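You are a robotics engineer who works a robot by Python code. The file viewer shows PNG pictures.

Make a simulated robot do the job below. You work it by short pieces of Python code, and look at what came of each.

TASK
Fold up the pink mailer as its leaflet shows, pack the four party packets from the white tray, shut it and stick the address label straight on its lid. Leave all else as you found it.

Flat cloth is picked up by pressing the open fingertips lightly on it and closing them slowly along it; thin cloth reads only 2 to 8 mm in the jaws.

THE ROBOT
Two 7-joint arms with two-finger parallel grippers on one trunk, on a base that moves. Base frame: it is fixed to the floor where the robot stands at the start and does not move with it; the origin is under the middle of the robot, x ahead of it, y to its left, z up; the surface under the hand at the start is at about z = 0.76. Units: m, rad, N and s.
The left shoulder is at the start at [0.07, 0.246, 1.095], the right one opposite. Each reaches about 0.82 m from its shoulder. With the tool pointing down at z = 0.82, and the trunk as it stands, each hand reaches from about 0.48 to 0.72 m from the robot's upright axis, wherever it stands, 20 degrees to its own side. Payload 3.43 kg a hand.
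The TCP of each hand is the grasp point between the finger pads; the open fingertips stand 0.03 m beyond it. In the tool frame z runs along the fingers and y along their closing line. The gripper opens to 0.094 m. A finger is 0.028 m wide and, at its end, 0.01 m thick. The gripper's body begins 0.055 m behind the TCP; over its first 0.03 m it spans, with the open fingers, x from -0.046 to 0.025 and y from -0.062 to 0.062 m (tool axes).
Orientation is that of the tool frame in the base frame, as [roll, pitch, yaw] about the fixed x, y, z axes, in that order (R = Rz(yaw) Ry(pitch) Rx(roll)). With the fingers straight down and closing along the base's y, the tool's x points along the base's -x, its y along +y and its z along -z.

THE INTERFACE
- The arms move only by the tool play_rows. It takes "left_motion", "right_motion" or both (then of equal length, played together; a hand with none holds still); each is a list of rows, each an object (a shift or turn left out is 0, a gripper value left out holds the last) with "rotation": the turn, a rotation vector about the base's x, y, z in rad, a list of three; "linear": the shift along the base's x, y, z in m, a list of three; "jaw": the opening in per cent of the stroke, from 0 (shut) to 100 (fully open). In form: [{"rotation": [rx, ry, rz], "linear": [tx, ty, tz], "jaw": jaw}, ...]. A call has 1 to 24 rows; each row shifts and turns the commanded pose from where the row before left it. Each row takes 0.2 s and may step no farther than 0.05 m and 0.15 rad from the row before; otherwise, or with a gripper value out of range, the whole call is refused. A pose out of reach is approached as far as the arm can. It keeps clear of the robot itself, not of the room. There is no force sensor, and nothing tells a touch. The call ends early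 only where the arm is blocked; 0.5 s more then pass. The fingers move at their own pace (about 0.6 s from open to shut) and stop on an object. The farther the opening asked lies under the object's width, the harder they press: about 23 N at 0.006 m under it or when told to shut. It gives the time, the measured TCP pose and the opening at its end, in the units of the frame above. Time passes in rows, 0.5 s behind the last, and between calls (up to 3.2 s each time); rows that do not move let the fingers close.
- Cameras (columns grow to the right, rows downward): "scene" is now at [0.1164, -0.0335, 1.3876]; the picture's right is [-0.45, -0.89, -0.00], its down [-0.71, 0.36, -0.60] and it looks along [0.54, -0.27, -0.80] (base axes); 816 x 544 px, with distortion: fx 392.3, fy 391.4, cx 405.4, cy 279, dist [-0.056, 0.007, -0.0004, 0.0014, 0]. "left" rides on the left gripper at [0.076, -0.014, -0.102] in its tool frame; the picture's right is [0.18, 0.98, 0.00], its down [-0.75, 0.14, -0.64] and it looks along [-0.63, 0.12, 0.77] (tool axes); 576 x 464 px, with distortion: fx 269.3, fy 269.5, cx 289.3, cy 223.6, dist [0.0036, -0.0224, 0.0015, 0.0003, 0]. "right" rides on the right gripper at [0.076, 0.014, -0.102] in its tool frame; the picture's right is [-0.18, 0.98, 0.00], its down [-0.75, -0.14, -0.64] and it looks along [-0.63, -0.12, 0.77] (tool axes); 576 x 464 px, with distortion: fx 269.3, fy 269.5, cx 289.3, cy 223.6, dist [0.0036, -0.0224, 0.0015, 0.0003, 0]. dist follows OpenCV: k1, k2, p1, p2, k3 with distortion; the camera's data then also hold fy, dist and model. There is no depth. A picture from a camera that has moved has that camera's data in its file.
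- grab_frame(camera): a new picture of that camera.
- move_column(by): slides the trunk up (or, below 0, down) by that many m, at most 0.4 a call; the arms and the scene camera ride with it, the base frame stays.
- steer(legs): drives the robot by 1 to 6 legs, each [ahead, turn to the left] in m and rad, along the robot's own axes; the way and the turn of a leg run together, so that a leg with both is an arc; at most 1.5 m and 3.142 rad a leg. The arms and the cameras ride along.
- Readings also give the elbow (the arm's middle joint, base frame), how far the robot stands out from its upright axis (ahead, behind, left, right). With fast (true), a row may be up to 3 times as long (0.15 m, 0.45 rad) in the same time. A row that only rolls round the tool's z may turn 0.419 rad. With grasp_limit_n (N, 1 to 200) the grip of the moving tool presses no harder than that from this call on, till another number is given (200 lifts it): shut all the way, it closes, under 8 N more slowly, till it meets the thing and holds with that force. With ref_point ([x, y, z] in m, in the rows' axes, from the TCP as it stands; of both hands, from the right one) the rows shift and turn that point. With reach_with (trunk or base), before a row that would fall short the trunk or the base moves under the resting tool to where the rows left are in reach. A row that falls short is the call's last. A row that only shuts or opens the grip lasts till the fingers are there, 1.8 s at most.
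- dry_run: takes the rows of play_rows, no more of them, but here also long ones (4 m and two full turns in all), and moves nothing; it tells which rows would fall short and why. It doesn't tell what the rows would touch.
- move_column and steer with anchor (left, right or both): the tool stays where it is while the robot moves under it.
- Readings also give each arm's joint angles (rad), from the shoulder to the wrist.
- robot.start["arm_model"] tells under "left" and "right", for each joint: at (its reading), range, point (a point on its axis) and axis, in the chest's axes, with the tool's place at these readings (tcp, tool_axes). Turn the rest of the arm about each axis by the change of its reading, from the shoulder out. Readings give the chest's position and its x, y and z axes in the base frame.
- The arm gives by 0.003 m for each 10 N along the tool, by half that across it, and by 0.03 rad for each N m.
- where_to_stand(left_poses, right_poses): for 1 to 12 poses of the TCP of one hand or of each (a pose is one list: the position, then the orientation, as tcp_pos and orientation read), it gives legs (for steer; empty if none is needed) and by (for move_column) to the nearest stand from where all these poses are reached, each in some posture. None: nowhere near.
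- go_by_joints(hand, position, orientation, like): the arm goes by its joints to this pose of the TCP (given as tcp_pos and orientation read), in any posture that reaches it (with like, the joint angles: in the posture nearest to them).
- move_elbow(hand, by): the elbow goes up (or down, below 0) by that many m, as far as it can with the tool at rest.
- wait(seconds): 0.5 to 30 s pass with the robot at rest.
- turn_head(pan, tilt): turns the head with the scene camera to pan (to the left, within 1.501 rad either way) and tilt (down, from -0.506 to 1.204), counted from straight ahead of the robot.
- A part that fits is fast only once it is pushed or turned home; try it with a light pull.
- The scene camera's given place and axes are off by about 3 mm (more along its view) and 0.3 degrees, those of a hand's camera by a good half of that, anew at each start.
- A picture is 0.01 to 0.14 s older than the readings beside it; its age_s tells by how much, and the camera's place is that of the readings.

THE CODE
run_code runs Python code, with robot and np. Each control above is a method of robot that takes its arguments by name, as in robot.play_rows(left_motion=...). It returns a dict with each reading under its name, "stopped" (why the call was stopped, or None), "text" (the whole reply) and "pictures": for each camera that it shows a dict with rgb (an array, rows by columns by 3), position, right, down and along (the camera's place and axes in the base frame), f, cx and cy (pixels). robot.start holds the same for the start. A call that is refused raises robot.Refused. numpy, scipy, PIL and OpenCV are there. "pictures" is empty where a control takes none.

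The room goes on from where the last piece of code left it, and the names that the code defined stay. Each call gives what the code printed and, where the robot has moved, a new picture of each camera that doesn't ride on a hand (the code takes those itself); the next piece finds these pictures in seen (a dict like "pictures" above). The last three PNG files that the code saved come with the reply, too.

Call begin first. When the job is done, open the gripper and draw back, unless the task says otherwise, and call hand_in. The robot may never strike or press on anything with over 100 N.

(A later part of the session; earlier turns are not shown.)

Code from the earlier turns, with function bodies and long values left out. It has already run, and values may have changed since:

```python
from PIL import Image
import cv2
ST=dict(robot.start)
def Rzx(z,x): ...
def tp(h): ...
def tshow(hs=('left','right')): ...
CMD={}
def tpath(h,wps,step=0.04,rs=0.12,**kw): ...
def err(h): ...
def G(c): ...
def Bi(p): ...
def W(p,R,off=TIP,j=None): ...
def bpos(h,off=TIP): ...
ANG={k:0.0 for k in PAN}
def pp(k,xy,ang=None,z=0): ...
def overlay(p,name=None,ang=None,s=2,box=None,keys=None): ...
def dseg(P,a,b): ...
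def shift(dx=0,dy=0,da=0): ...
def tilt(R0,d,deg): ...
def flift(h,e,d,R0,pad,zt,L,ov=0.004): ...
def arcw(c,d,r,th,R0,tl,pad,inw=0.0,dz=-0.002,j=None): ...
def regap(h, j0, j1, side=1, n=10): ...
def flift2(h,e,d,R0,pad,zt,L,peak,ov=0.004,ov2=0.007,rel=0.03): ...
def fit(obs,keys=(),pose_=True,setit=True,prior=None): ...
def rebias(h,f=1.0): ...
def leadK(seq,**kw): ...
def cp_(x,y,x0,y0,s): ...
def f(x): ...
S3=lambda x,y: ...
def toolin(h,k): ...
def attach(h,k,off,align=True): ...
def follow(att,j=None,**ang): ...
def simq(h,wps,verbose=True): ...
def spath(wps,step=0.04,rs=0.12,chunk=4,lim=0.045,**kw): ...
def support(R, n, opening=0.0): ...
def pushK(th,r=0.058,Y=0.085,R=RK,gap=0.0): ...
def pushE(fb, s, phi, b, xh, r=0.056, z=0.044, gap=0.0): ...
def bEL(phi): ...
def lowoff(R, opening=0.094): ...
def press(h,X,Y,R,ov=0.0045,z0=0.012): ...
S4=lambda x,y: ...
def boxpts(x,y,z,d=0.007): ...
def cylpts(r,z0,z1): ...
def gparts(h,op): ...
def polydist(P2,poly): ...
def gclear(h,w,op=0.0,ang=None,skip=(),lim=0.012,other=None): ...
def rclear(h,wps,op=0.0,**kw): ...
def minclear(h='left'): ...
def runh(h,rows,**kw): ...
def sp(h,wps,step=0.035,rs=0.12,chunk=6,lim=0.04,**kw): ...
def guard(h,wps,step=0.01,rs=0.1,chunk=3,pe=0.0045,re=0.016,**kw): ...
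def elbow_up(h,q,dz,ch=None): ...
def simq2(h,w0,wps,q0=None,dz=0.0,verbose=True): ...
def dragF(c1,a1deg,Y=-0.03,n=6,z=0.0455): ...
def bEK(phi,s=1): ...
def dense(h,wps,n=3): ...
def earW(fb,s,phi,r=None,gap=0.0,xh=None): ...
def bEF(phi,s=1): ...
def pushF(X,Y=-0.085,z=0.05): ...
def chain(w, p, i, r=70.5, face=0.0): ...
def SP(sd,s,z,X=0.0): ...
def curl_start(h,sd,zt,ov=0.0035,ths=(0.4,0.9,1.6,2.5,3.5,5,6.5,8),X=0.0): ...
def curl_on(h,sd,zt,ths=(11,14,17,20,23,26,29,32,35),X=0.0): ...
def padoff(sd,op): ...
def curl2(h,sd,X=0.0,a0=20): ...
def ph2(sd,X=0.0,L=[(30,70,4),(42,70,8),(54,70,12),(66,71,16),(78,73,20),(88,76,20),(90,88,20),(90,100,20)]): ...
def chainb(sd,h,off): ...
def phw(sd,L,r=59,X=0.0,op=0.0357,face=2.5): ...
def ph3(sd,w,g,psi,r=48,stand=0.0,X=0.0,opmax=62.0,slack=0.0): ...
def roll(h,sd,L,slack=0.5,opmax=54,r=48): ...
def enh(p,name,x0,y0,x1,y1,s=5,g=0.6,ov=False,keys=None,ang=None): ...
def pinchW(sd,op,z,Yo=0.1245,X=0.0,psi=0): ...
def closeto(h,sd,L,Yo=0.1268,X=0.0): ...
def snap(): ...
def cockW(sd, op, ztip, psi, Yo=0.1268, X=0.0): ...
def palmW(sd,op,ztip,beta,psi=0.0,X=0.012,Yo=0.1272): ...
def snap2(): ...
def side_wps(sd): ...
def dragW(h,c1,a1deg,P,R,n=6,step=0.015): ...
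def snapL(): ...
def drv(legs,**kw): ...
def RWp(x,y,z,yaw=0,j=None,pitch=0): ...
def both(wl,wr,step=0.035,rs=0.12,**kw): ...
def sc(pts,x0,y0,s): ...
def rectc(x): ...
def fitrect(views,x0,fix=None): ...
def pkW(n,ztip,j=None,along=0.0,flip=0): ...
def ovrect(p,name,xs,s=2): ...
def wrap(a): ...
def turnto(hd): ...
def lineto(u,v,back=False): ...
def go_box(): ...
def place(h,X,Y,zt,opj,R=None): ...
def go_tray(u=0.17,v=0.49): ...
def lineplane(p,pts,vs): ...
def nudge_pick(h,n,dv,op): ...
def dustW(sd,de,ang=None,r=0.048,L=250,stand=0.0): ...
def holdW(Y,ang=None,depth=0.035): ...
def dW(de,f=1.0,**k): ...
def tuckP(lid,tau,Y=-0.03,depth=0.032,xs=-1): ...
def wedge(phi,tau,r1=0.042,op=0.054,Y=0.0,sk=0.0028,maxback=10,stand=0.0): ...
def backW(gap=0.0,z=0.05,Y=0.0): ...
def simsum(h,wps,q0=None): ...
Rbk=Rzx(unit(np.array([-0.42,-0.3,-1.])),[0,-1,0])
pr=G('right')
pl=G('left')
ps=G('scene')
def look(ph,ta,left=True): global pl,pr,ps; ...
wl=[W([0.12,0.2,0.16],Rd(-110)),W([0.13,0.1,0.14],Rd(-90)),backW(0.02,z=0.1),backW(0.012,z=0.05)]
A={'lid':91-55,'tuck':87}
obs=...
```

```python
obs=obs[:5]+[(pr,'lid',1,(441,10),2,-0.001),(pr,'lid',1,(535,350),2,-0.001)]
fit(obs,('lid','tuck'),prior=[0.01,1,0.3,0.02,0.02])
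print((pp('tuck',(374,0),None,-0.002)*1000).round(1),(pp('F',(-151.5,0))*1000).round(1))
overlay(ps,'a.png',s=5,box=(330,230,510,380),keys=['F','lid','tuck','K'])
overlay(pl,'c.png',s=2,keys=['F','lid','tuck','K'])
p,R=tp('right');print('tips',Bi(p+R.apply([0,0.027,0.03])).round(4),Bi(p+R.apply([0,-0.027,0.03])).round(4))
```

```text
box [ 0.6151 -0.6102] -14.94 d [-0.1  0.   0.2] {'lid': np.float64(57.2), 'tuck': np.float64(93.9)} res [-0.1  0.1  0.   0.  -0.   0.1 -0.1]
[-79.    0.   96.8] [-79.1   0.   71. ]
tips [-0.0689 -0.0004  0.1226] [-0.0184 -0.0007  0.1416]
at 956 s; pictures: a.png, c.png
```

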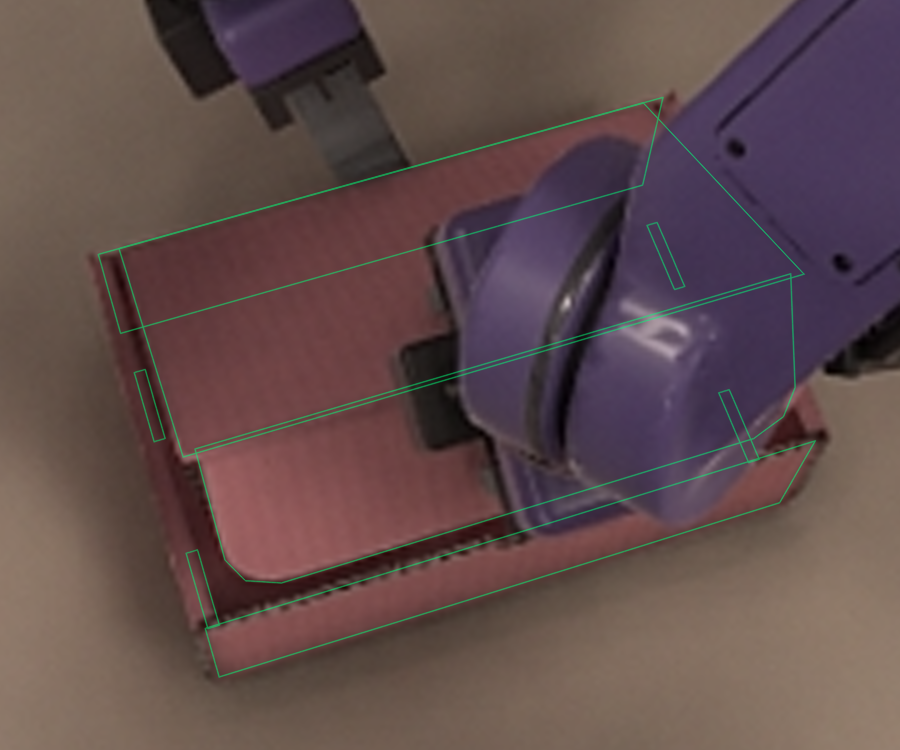

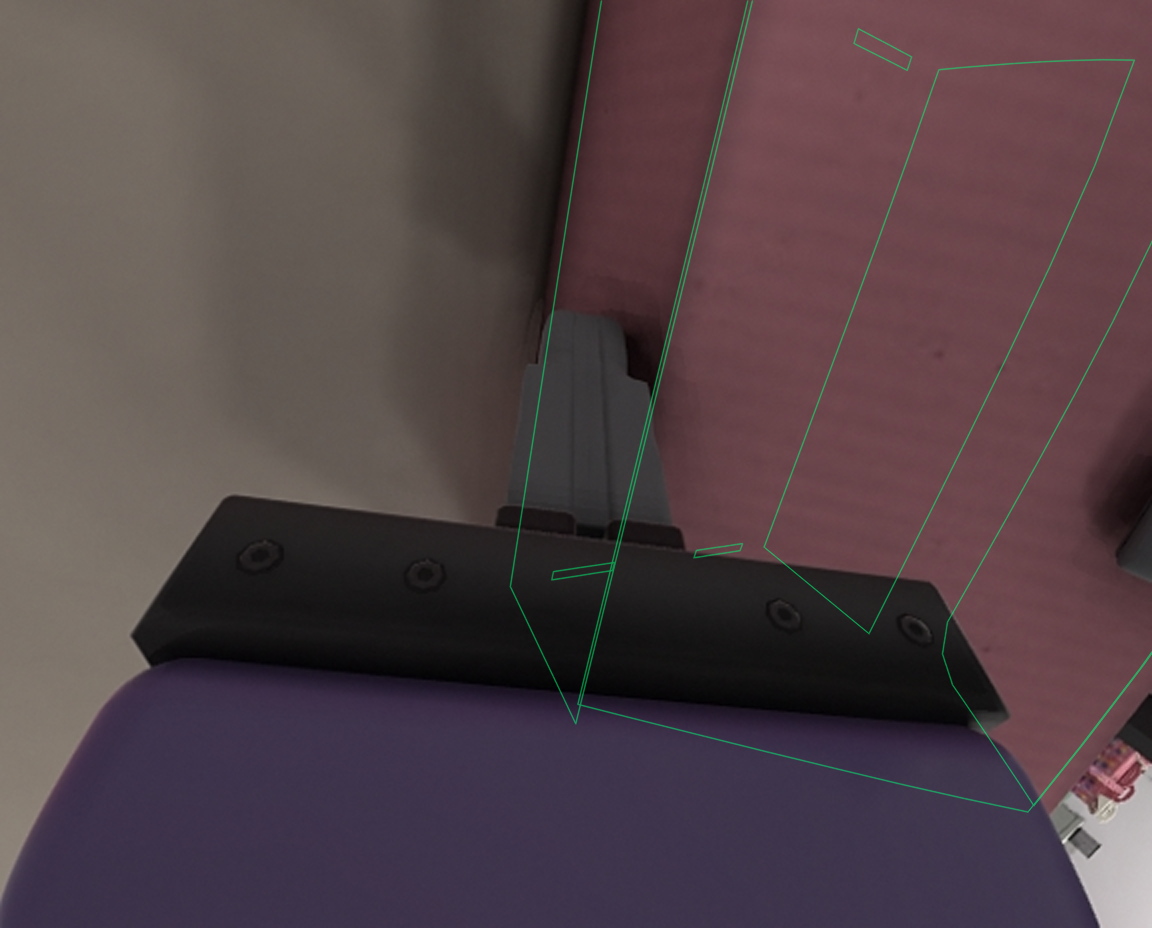

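```python
tpath('right',[wedge(34,101)[0],wedge(30.5,103)[0]],step=0.004);print(err('right'),err('left'))
ANG['lid']=91-30.5;ANG['tuck']=103
pr=G('right');overlay(pr,'b.png',s=4,box=(150,0,450,250),keys=['F','lid','tuck'])
Image.fromarray(cv2.resize(pr['rgb'][0:250,150:450],None,fx=4,fy=4,interpolation=cv2.INTER_CUBIC)).save('c.png')
ps=G('scene');overlay(ps,'a.png',s=5,box=(330,230,510,380),keys=['F','lid','tuck','K'])
```

```text
(array([0.0009, 0.0001, 0.0017]), array([-0.001,  0.   , -0.001])) (array([0.0014, 0.0002, 0.001 ]), array([-0.004, -0.002, -0.   ]))
at 959 s; pictures: scene, b.png, c.png, a.png
```

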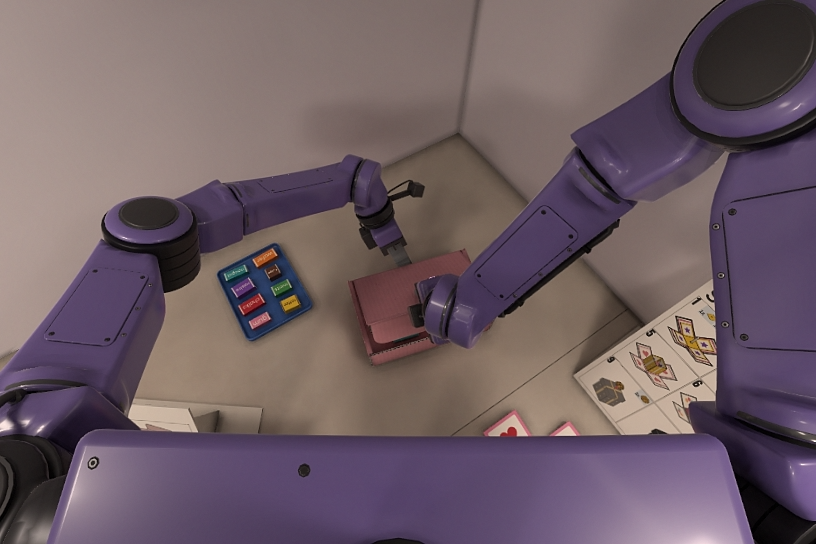

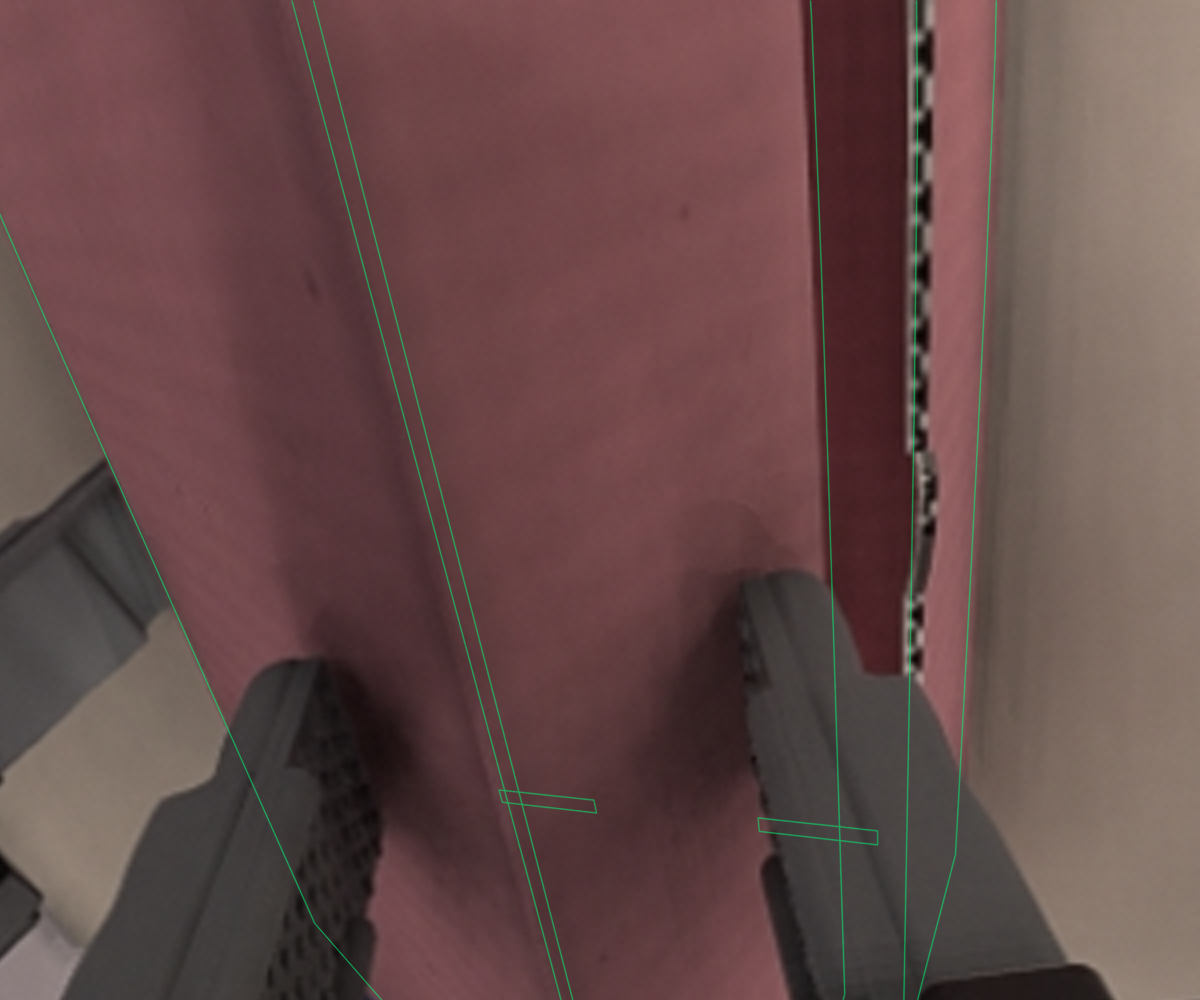

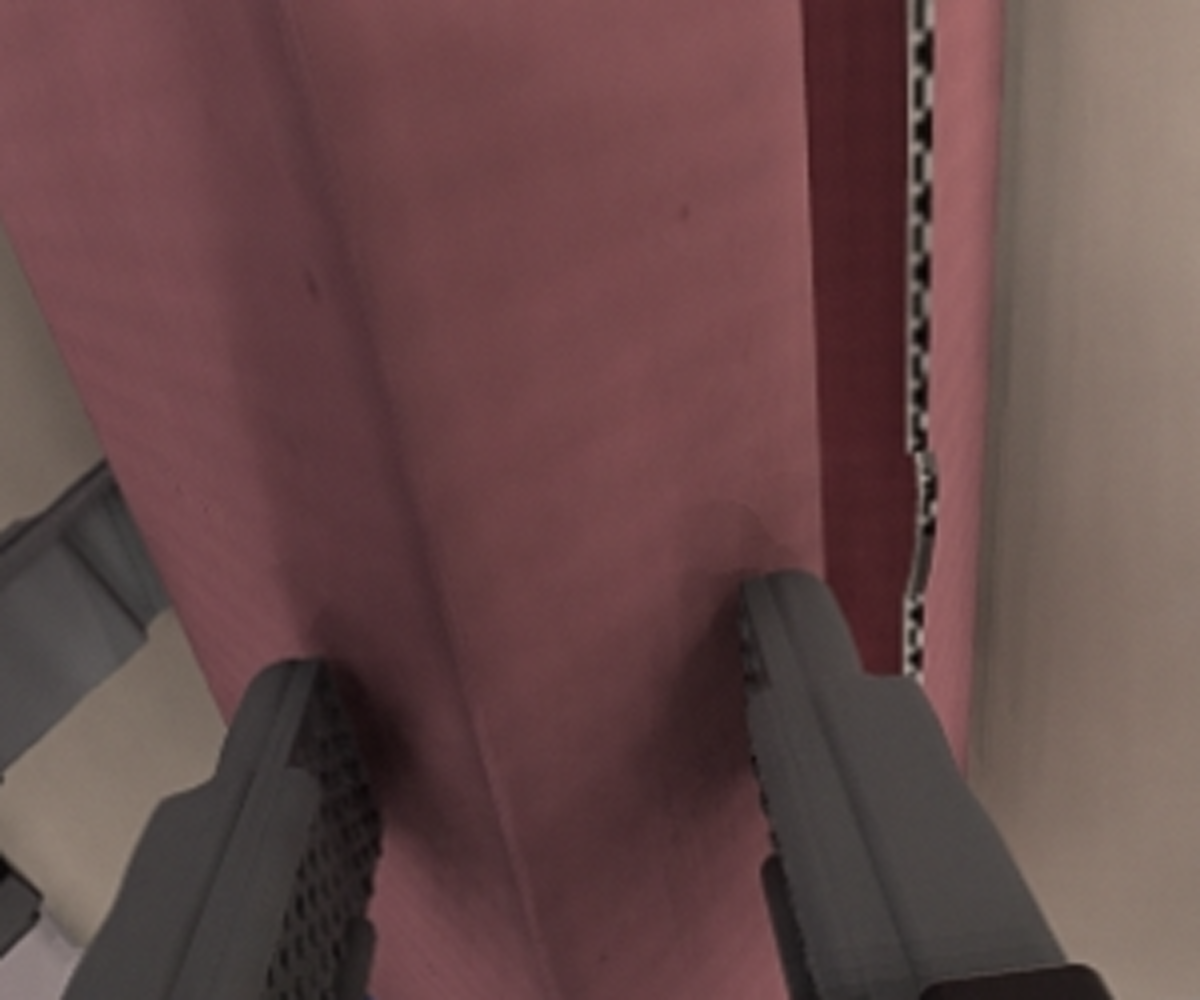

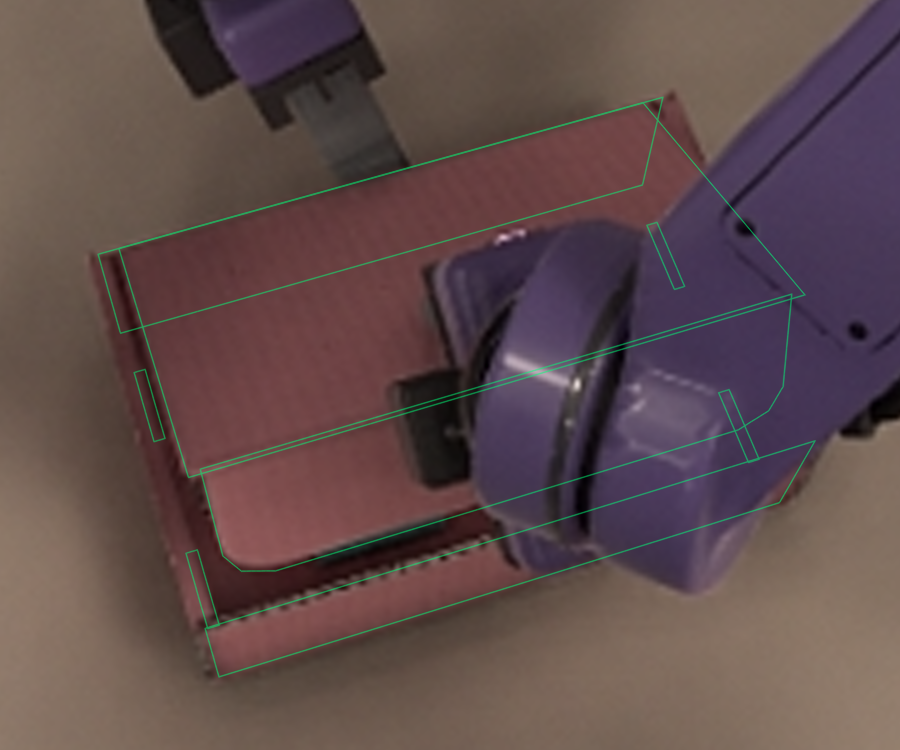

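```python
tpath('right',[wedge(25,101)[0],wedge(20,100)[0]],step=0.005);print(err('right'),err('left'))
ANG['lid']=91-20;ANG['tuck']=100
pr=G('right');overlay(pr,'b.png',s=4,box=(150,0,450,250),keys=['F','lid','tuck'])
ps=G('scene');overlay(ps,'a.png',s=5,box=(330,230,510,380),keys=['F','lid','tuck','K'])
pl=G('left');overlay(pl,'c.png',s=2,keys=['F','lid','tuck','K']);tshow(['right'])
```

```text
(array([ 0.0005,  0.0008, -0.0008]), array([ 0.004,  0.001, -0.002])) (array([0.0014, 0.0002, 0.001 ]), array([-0.004, -0.002,  0.002]))
right tcp [ 0.5501 -0.592   0.8856] x [-0.26 -0.97 -0.  ] z [ 0.56 -0.15 -0.81] open 0.0574 q [1.93, 0.01, 0.57, 2.28, -2.37, -1.19, 1.25] elb [ 0.45 -0.75  1.32]
at 961 s; pictures: scene, b.png, a.png, c.png
```

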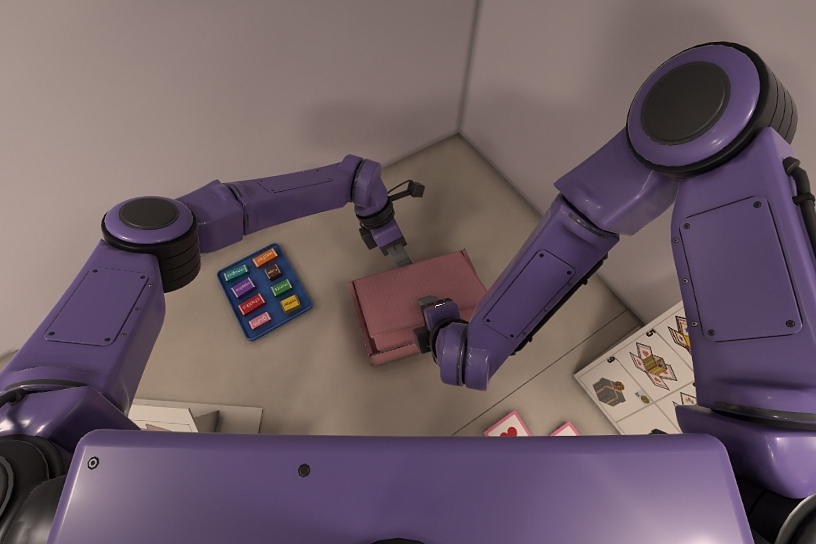

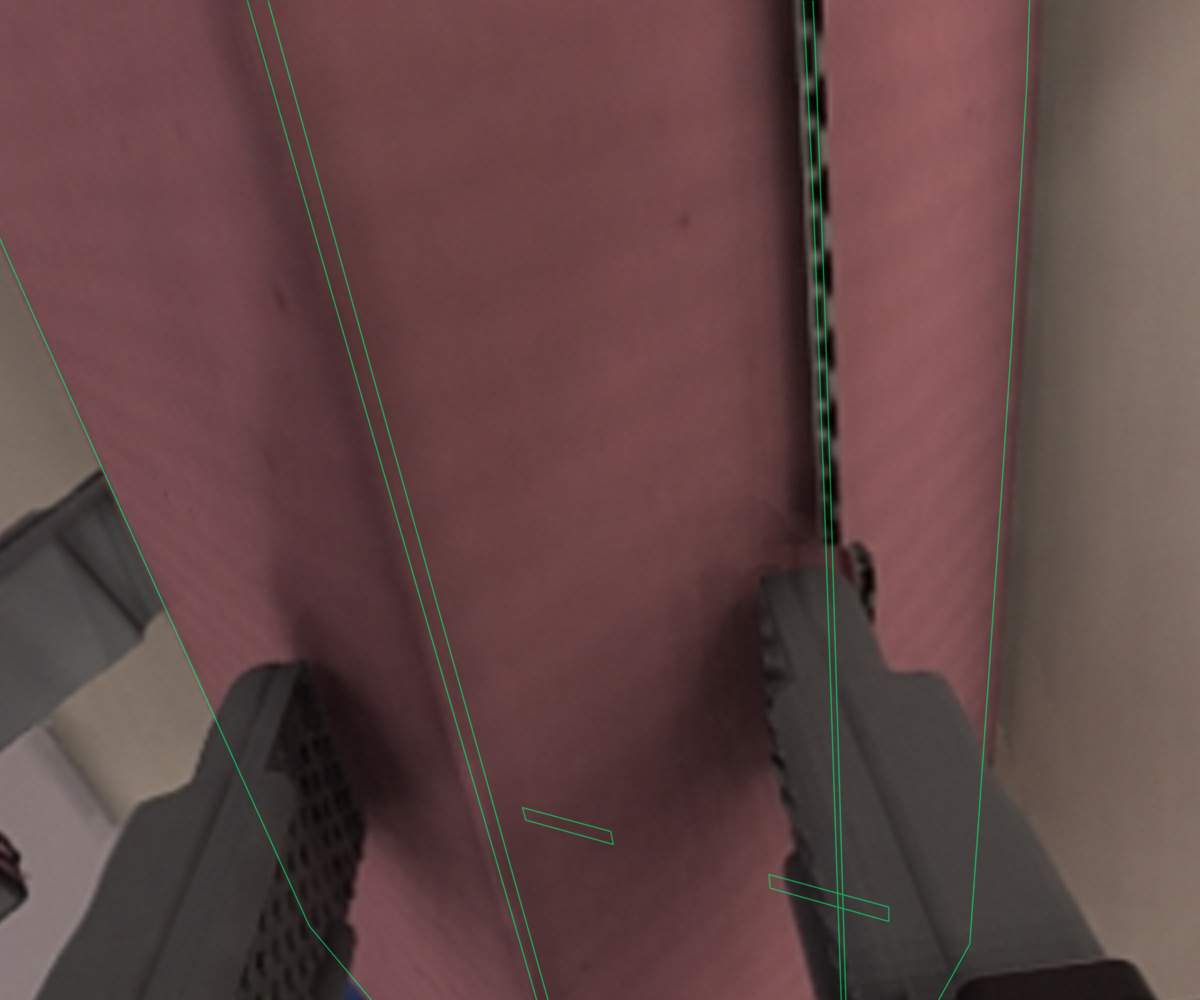

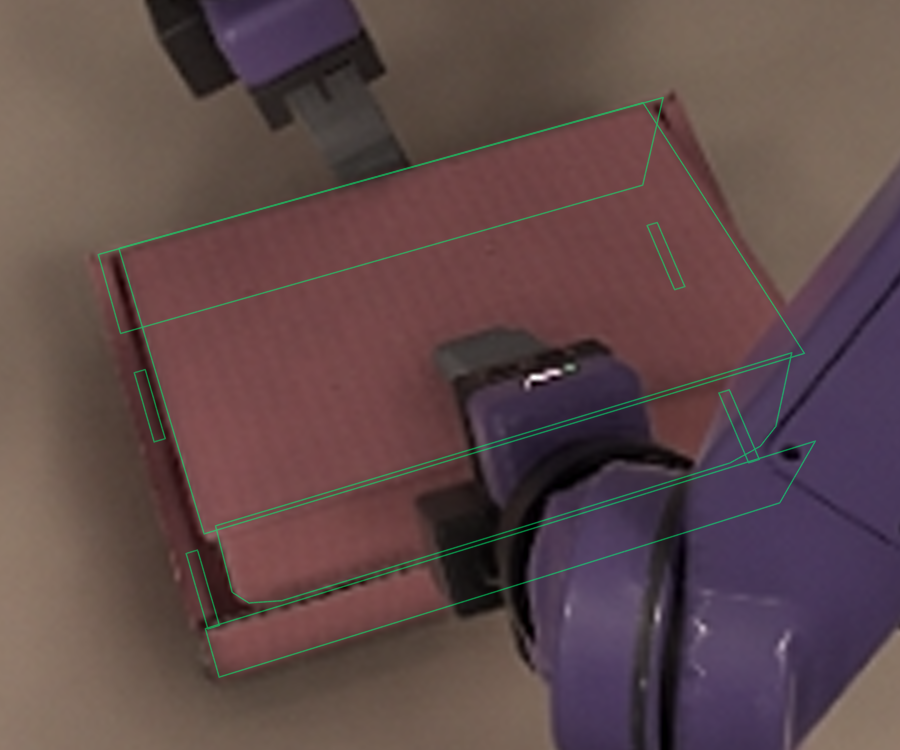

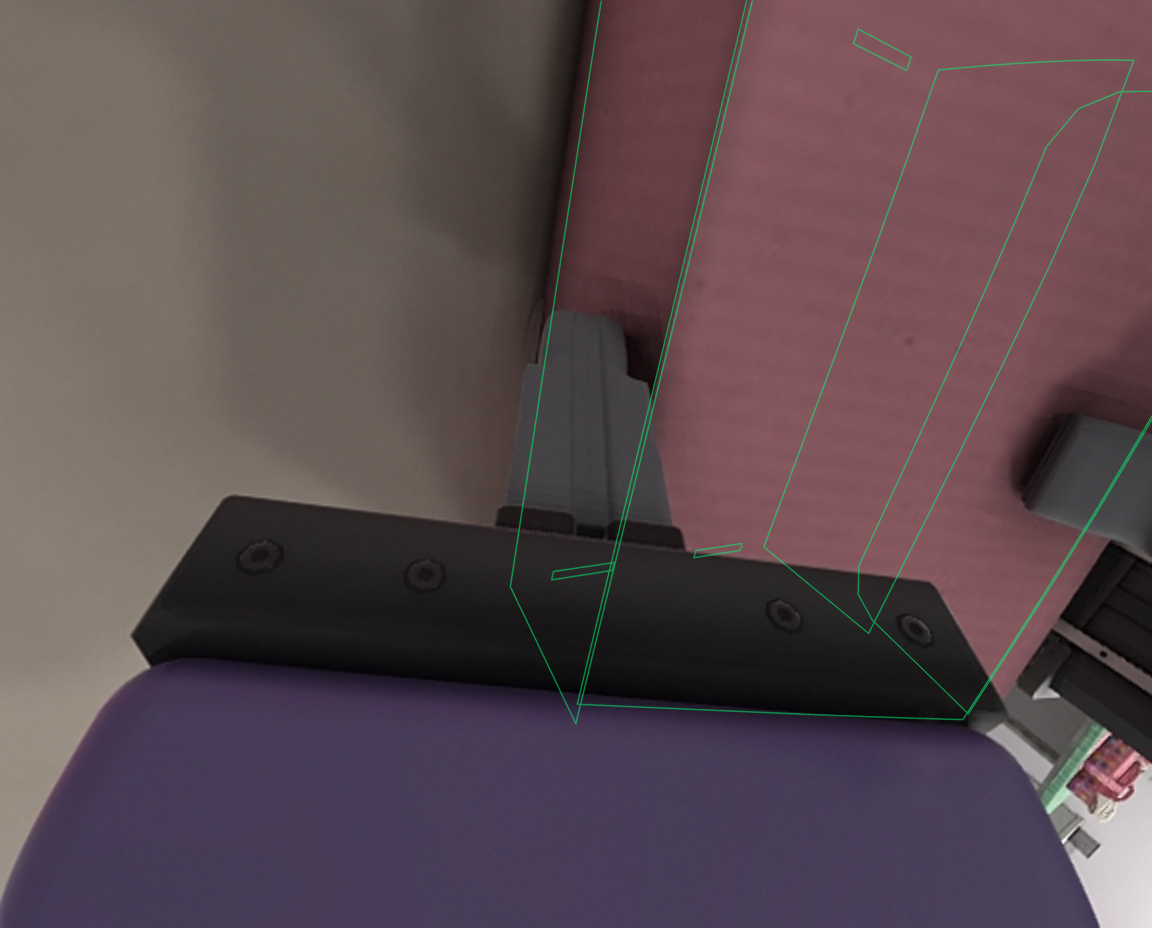

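```python
def lidP(phi,s=0.114,inc=-35,op=0.094,Y=0.0,sk=0.0028,j=None):
    f=np.radians(phi);H=np.array([0.0795+0.0735*np.cos(np.radians(ANG['K'])),0.0725]);el=np.array([-np.cos(f),np.sin(f)]);nl=np.array([np.sin(f),np.cos(f)])
    P=H+s*el+sk*nl;a=np.radians(inc);R=Rzx([-np.sin(a),0,-np.cos(a)],[0,-1,0]);sg=np.sign(R.apply([0,1,0])[0])
    return W([P[0],Y,P[1]],R,np.array([0,sg*op/2,0.03]),j)
p,R=tp('right');op=ST['right_opening'];P2=Bi(p+R.apply([0,-op/2,0.03]));print(P2,np.hypot(P2[0]-0.0808,P2[2]-0.0725),np.degrees(np.arctan2(P2[2]-0.0725,0.0808-P2[0])))
w,inc,_,_=wedge(20,100);print(inc)
wps=[lidP(19.7,inc=inc,op=o,j=o/0.094*100) for o in (0.064,0.072,0.080,0.087,0.094)]
print([ (w_[0]-CMD['right'][0]).round(4) for w_ in wps[:1]], simsum('right',wps+[lidP(f,inc=-28) for f in (10,0)]))
tpath('right',wps,step=0.01);print(ST['right_opening'],err('right'))
tpath('right',[lidP(f,inc=i) for f,i in ((16,-33),(12,-30),(8,-28))],step=0.005);print(err('right'),err('left'))
ANG['lid']=91-8;ANG['tuck']=92
pr=G('right');overlay(pr,'b.png',s=2,keys=['F','lid','tuck'])
ps=G('scene');overlay(ps,'a.png',s=5,box=(330,230,510,380),keys=['F','lid','tuck','K'])
pl=G('left');overlay(pl,'c.png',s=2,keys=['F','lid','tuck','K'])
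```

```text
[-0.0267  0.0008  0.1153] 0.11564816538667172 21.702485329110836
-35.77318439586766
[array([-0.0013,  0.0004, -0.0045])] {'e': np.float64(0.0001), 'cl': 0.209, 'qmin': [1.84, -0.03, 0.53, 2.21, -2.39, -1.25, 1.16], 'qmax': [1.92, 0.01, 0.57, 2.29, -2.33, -1.05, 1.3]}
0.0939 (array([ 0.0029, -0.0014,  0.0003]), array([ 0.004,  0.001, -0.002]))
(array([ 0.0009,  0.0011, -0.0004]), array([ 0.   , -0.002, -0.002])) (array([0.0012, 0.0001, 0.0007]), array([-0.004,  0.001, -0.   ]))
at 964 s; pictures: scene, b.png, a.png, c.png
```

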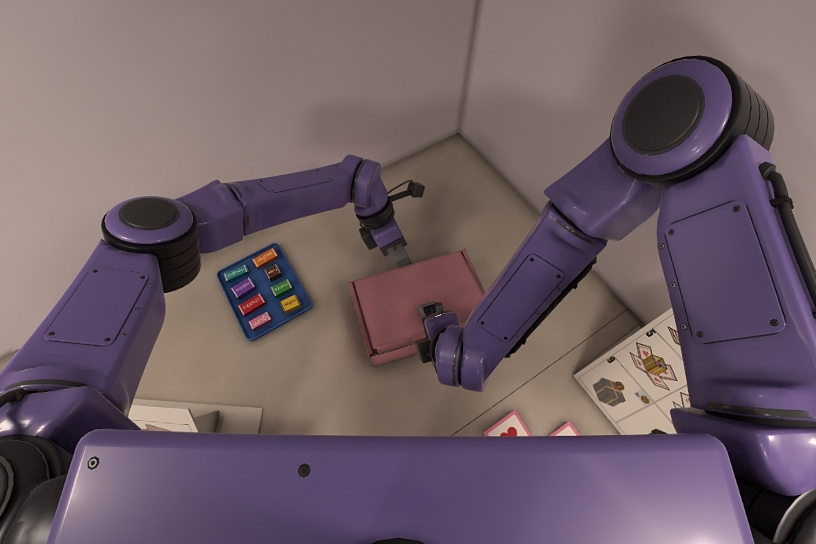

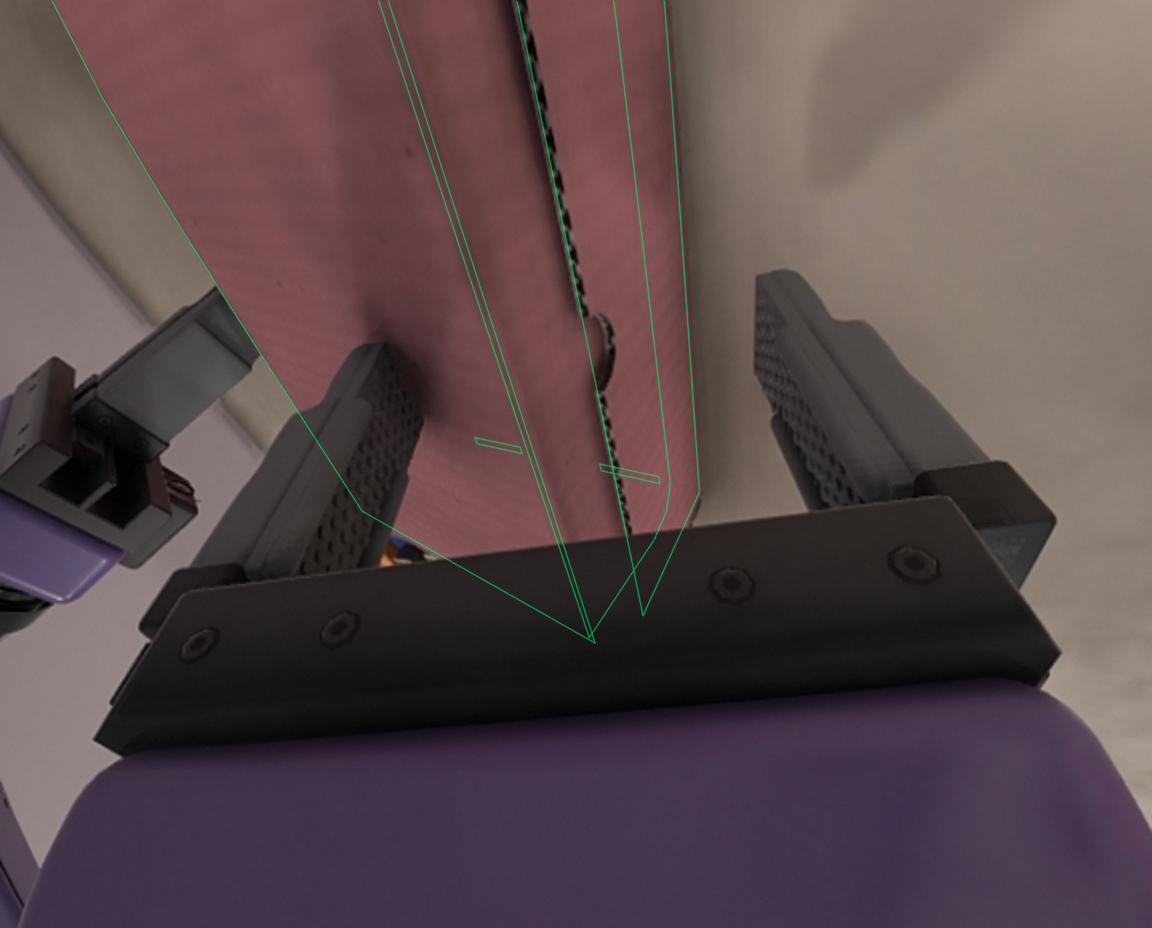

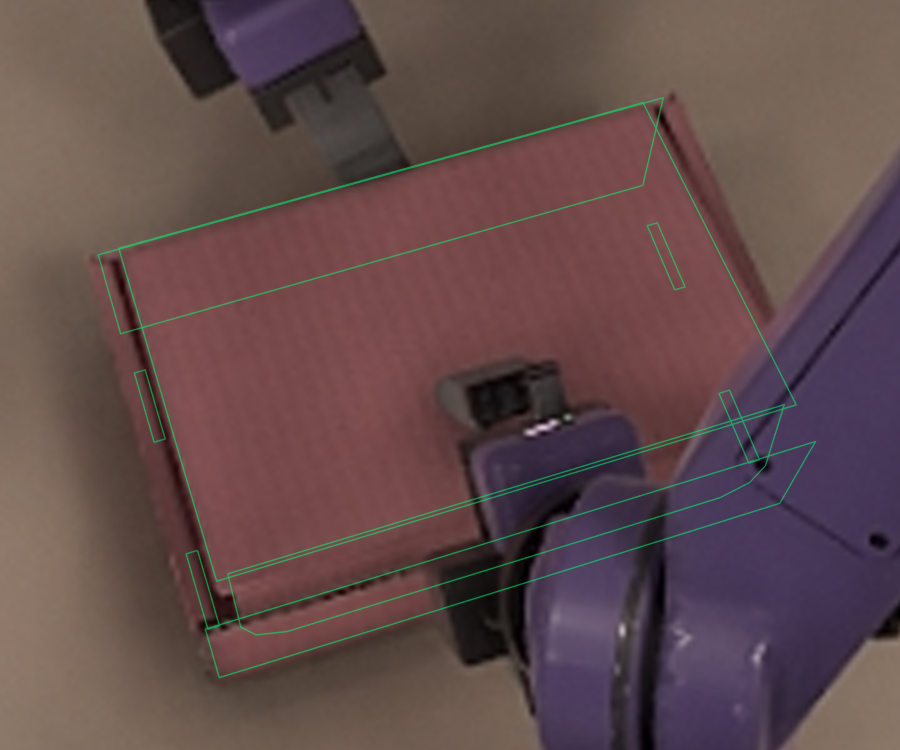

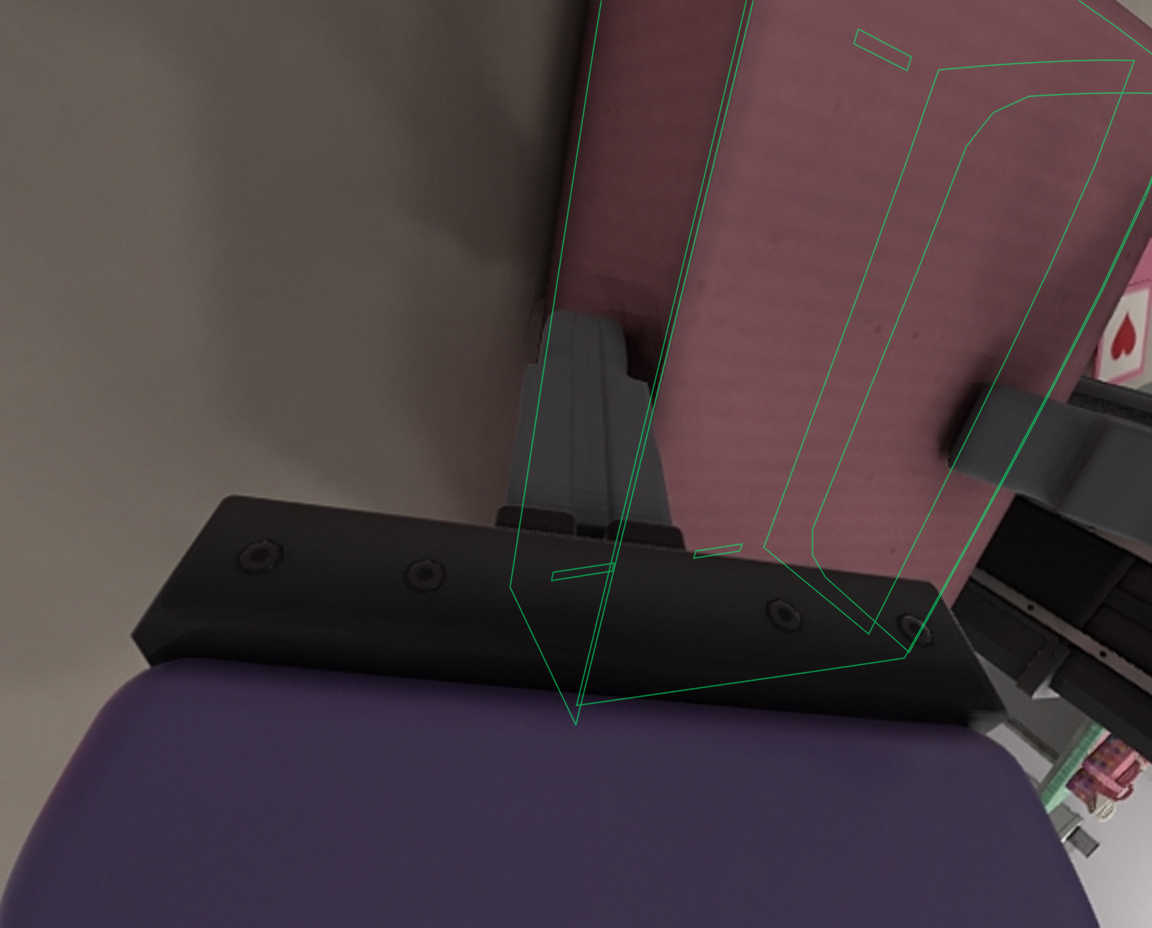

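```python
for f in (4,1.5,0,-1.2):
    tpath('right',[lidP(f,inc=-26)],step=0.003);p,R=tp('right');print(f,err('right'),Bi(p+R.apply([0,-ST['right_opening']/2,0.03])).round(4),ST['right_opening'])
ANG['lid']=91;ANG['tuck']=86
pr=G('right');overlay(pr,'b.png',s=2,keys=['F','lid'])
ps=G('scene');overlay(ps,'a.png',s=5,box=(330,230,510,380),keys=['F','lid','K'])
pl=G('left');overlay(pl,'c.png',s=2,keys=['F','lid','K'])
```

```text
4 (array([0.0013, 0.0003, 0.0016]), array([ 0.002, -0.005, -0.002])) [-0.0317  0.0006  0.085 ] 0.0937
1.5 (array([ 0.0017,  0.0004, -0.0002]), array([ 0.003, -0.005, -0.004])) [-0.0316  0.0006  0.0782] 0.0937
0 (array([0.0006, 0.0002, 0.0012]), array([ 0.003, -0.004, -0.004])) [-0.0328  0.0002  0.0766] 0.0936
-1.2 (array([ 0.0006, -0.0003,  0.0001]), array([ 0.003, -0.004, -0.004])) [-0.0326 -0.0004  0.0732] 0.0939
at 966 s; pictures: scene, b.png, a.png, c.png
```

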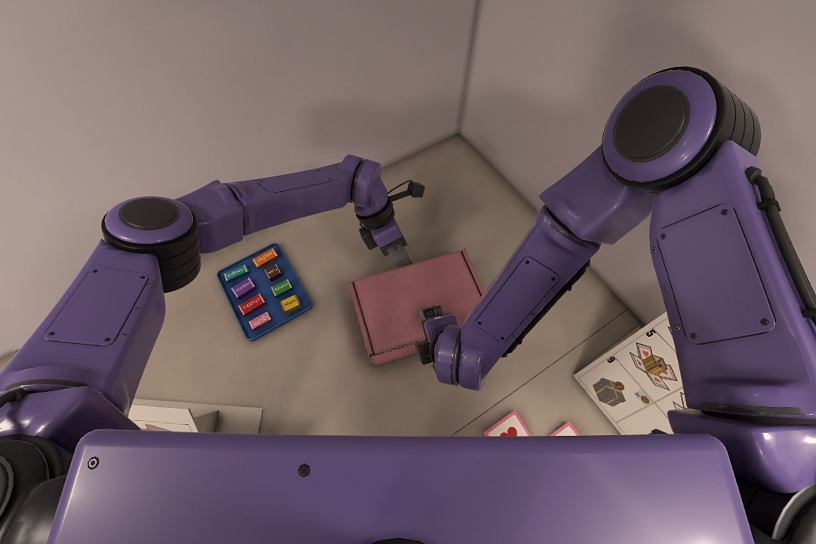

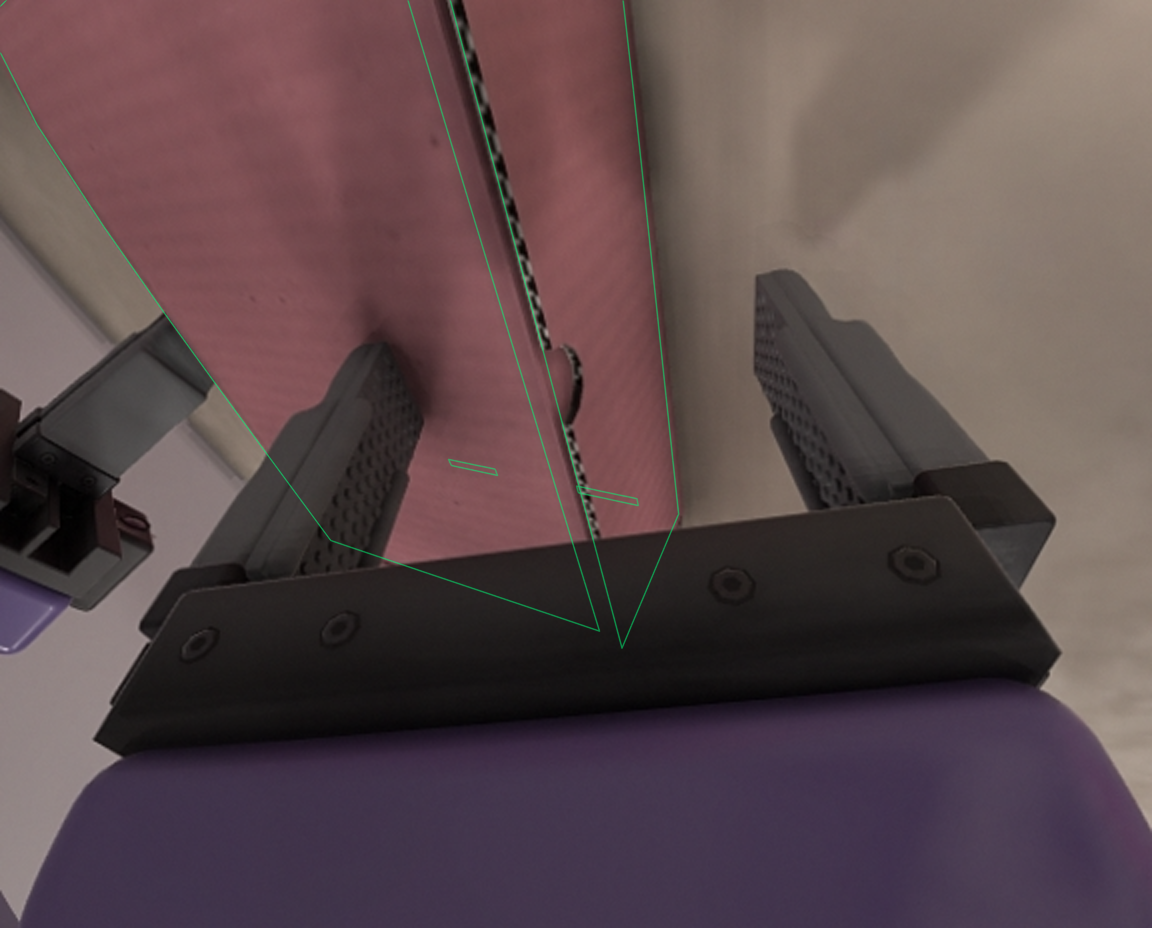

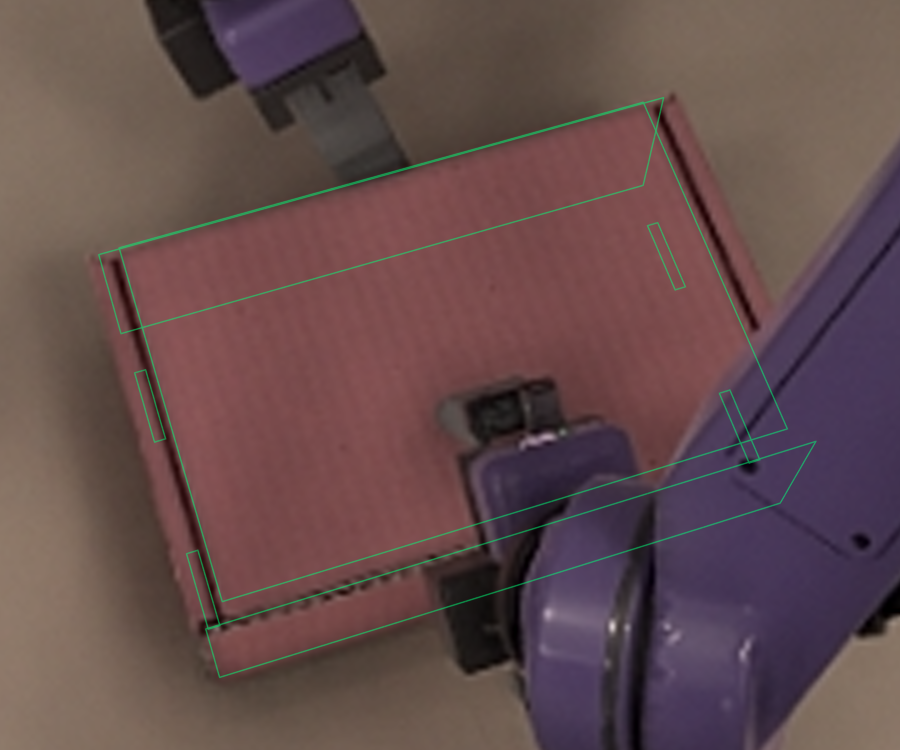

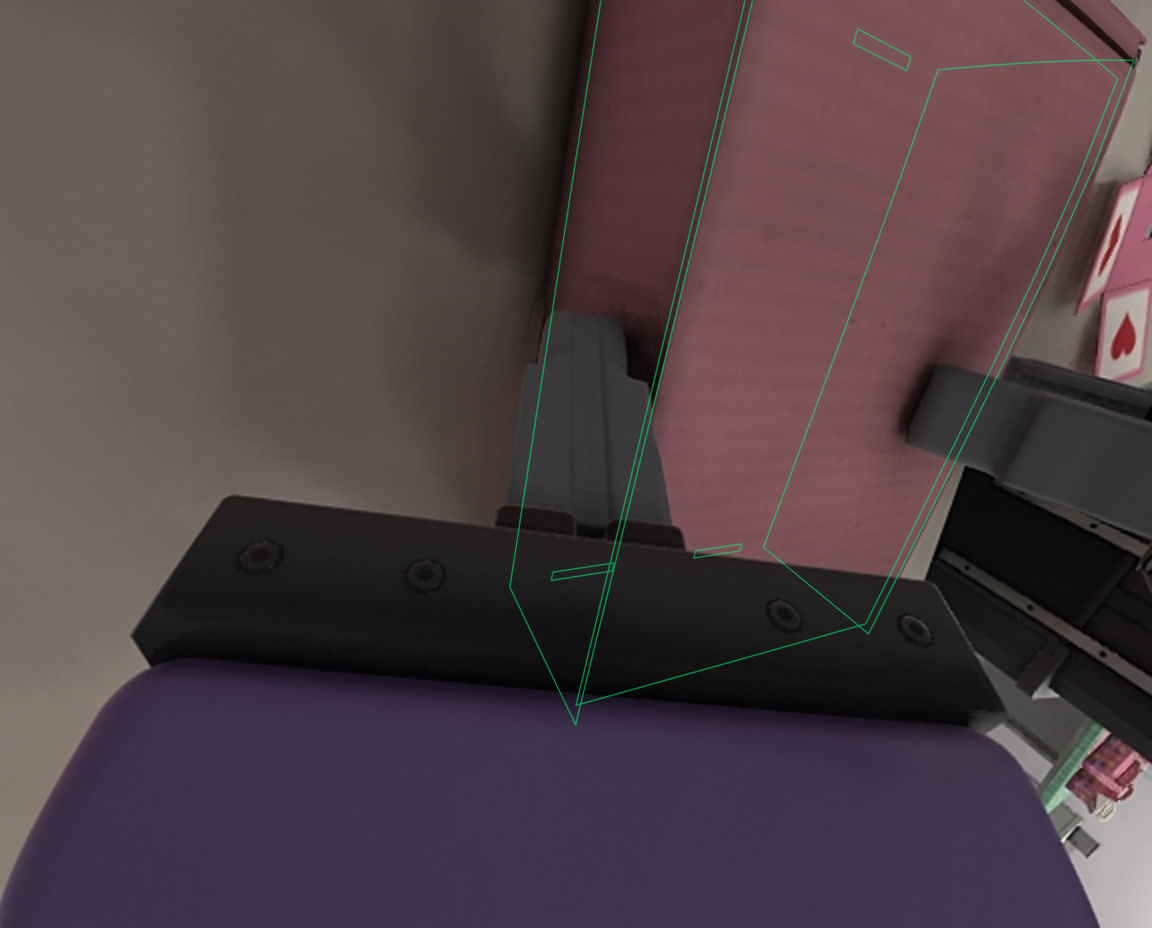

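```python
for f in (-2.2,-3.2):
    tpath('right',[lidP(f,inc=-26)],step=0.002);p,R=tp('right');print(f,err('right'),Bi(p+R.apply([0,-ST['right_opening']/2,0.03])).round(4),ST['right_opening'])
pr0=G('right');Image.fromarray(cv2.resize(pr0['rgb'][0:280,150:400],None,fx=4,fy=4,interpolation=cv2.INTER_CUBIC)).save('a.png')
tpath('right',[lidP(0,inc=-26),lidP(4,inc=-26)],step=0.002);tpath('right',[lidP(16,inc=-26)],step=0.006)
pr=G('right');overlay(pr,'b.png',s=2,keys=['F','lid'])
pl=G('left');overlay(pl,'c.png',s=2,keys=['F','lid','K'])
```

```text
-2.2 (array([0.001 , 0.0007, 0.0002]), array([ 0.003, -0.004, -0.004])) [-0.0325  0.0008  0.0712] 0.0937
-3.2 (array([-0.0002,  0.0001,  0.0009]), array([ 0.003, -0.006, -0.004])) [-0.0335 -0.0001  0.07  ] 0.0937
at 970 s; pictures: scene, a.png, b.png, c.png
```

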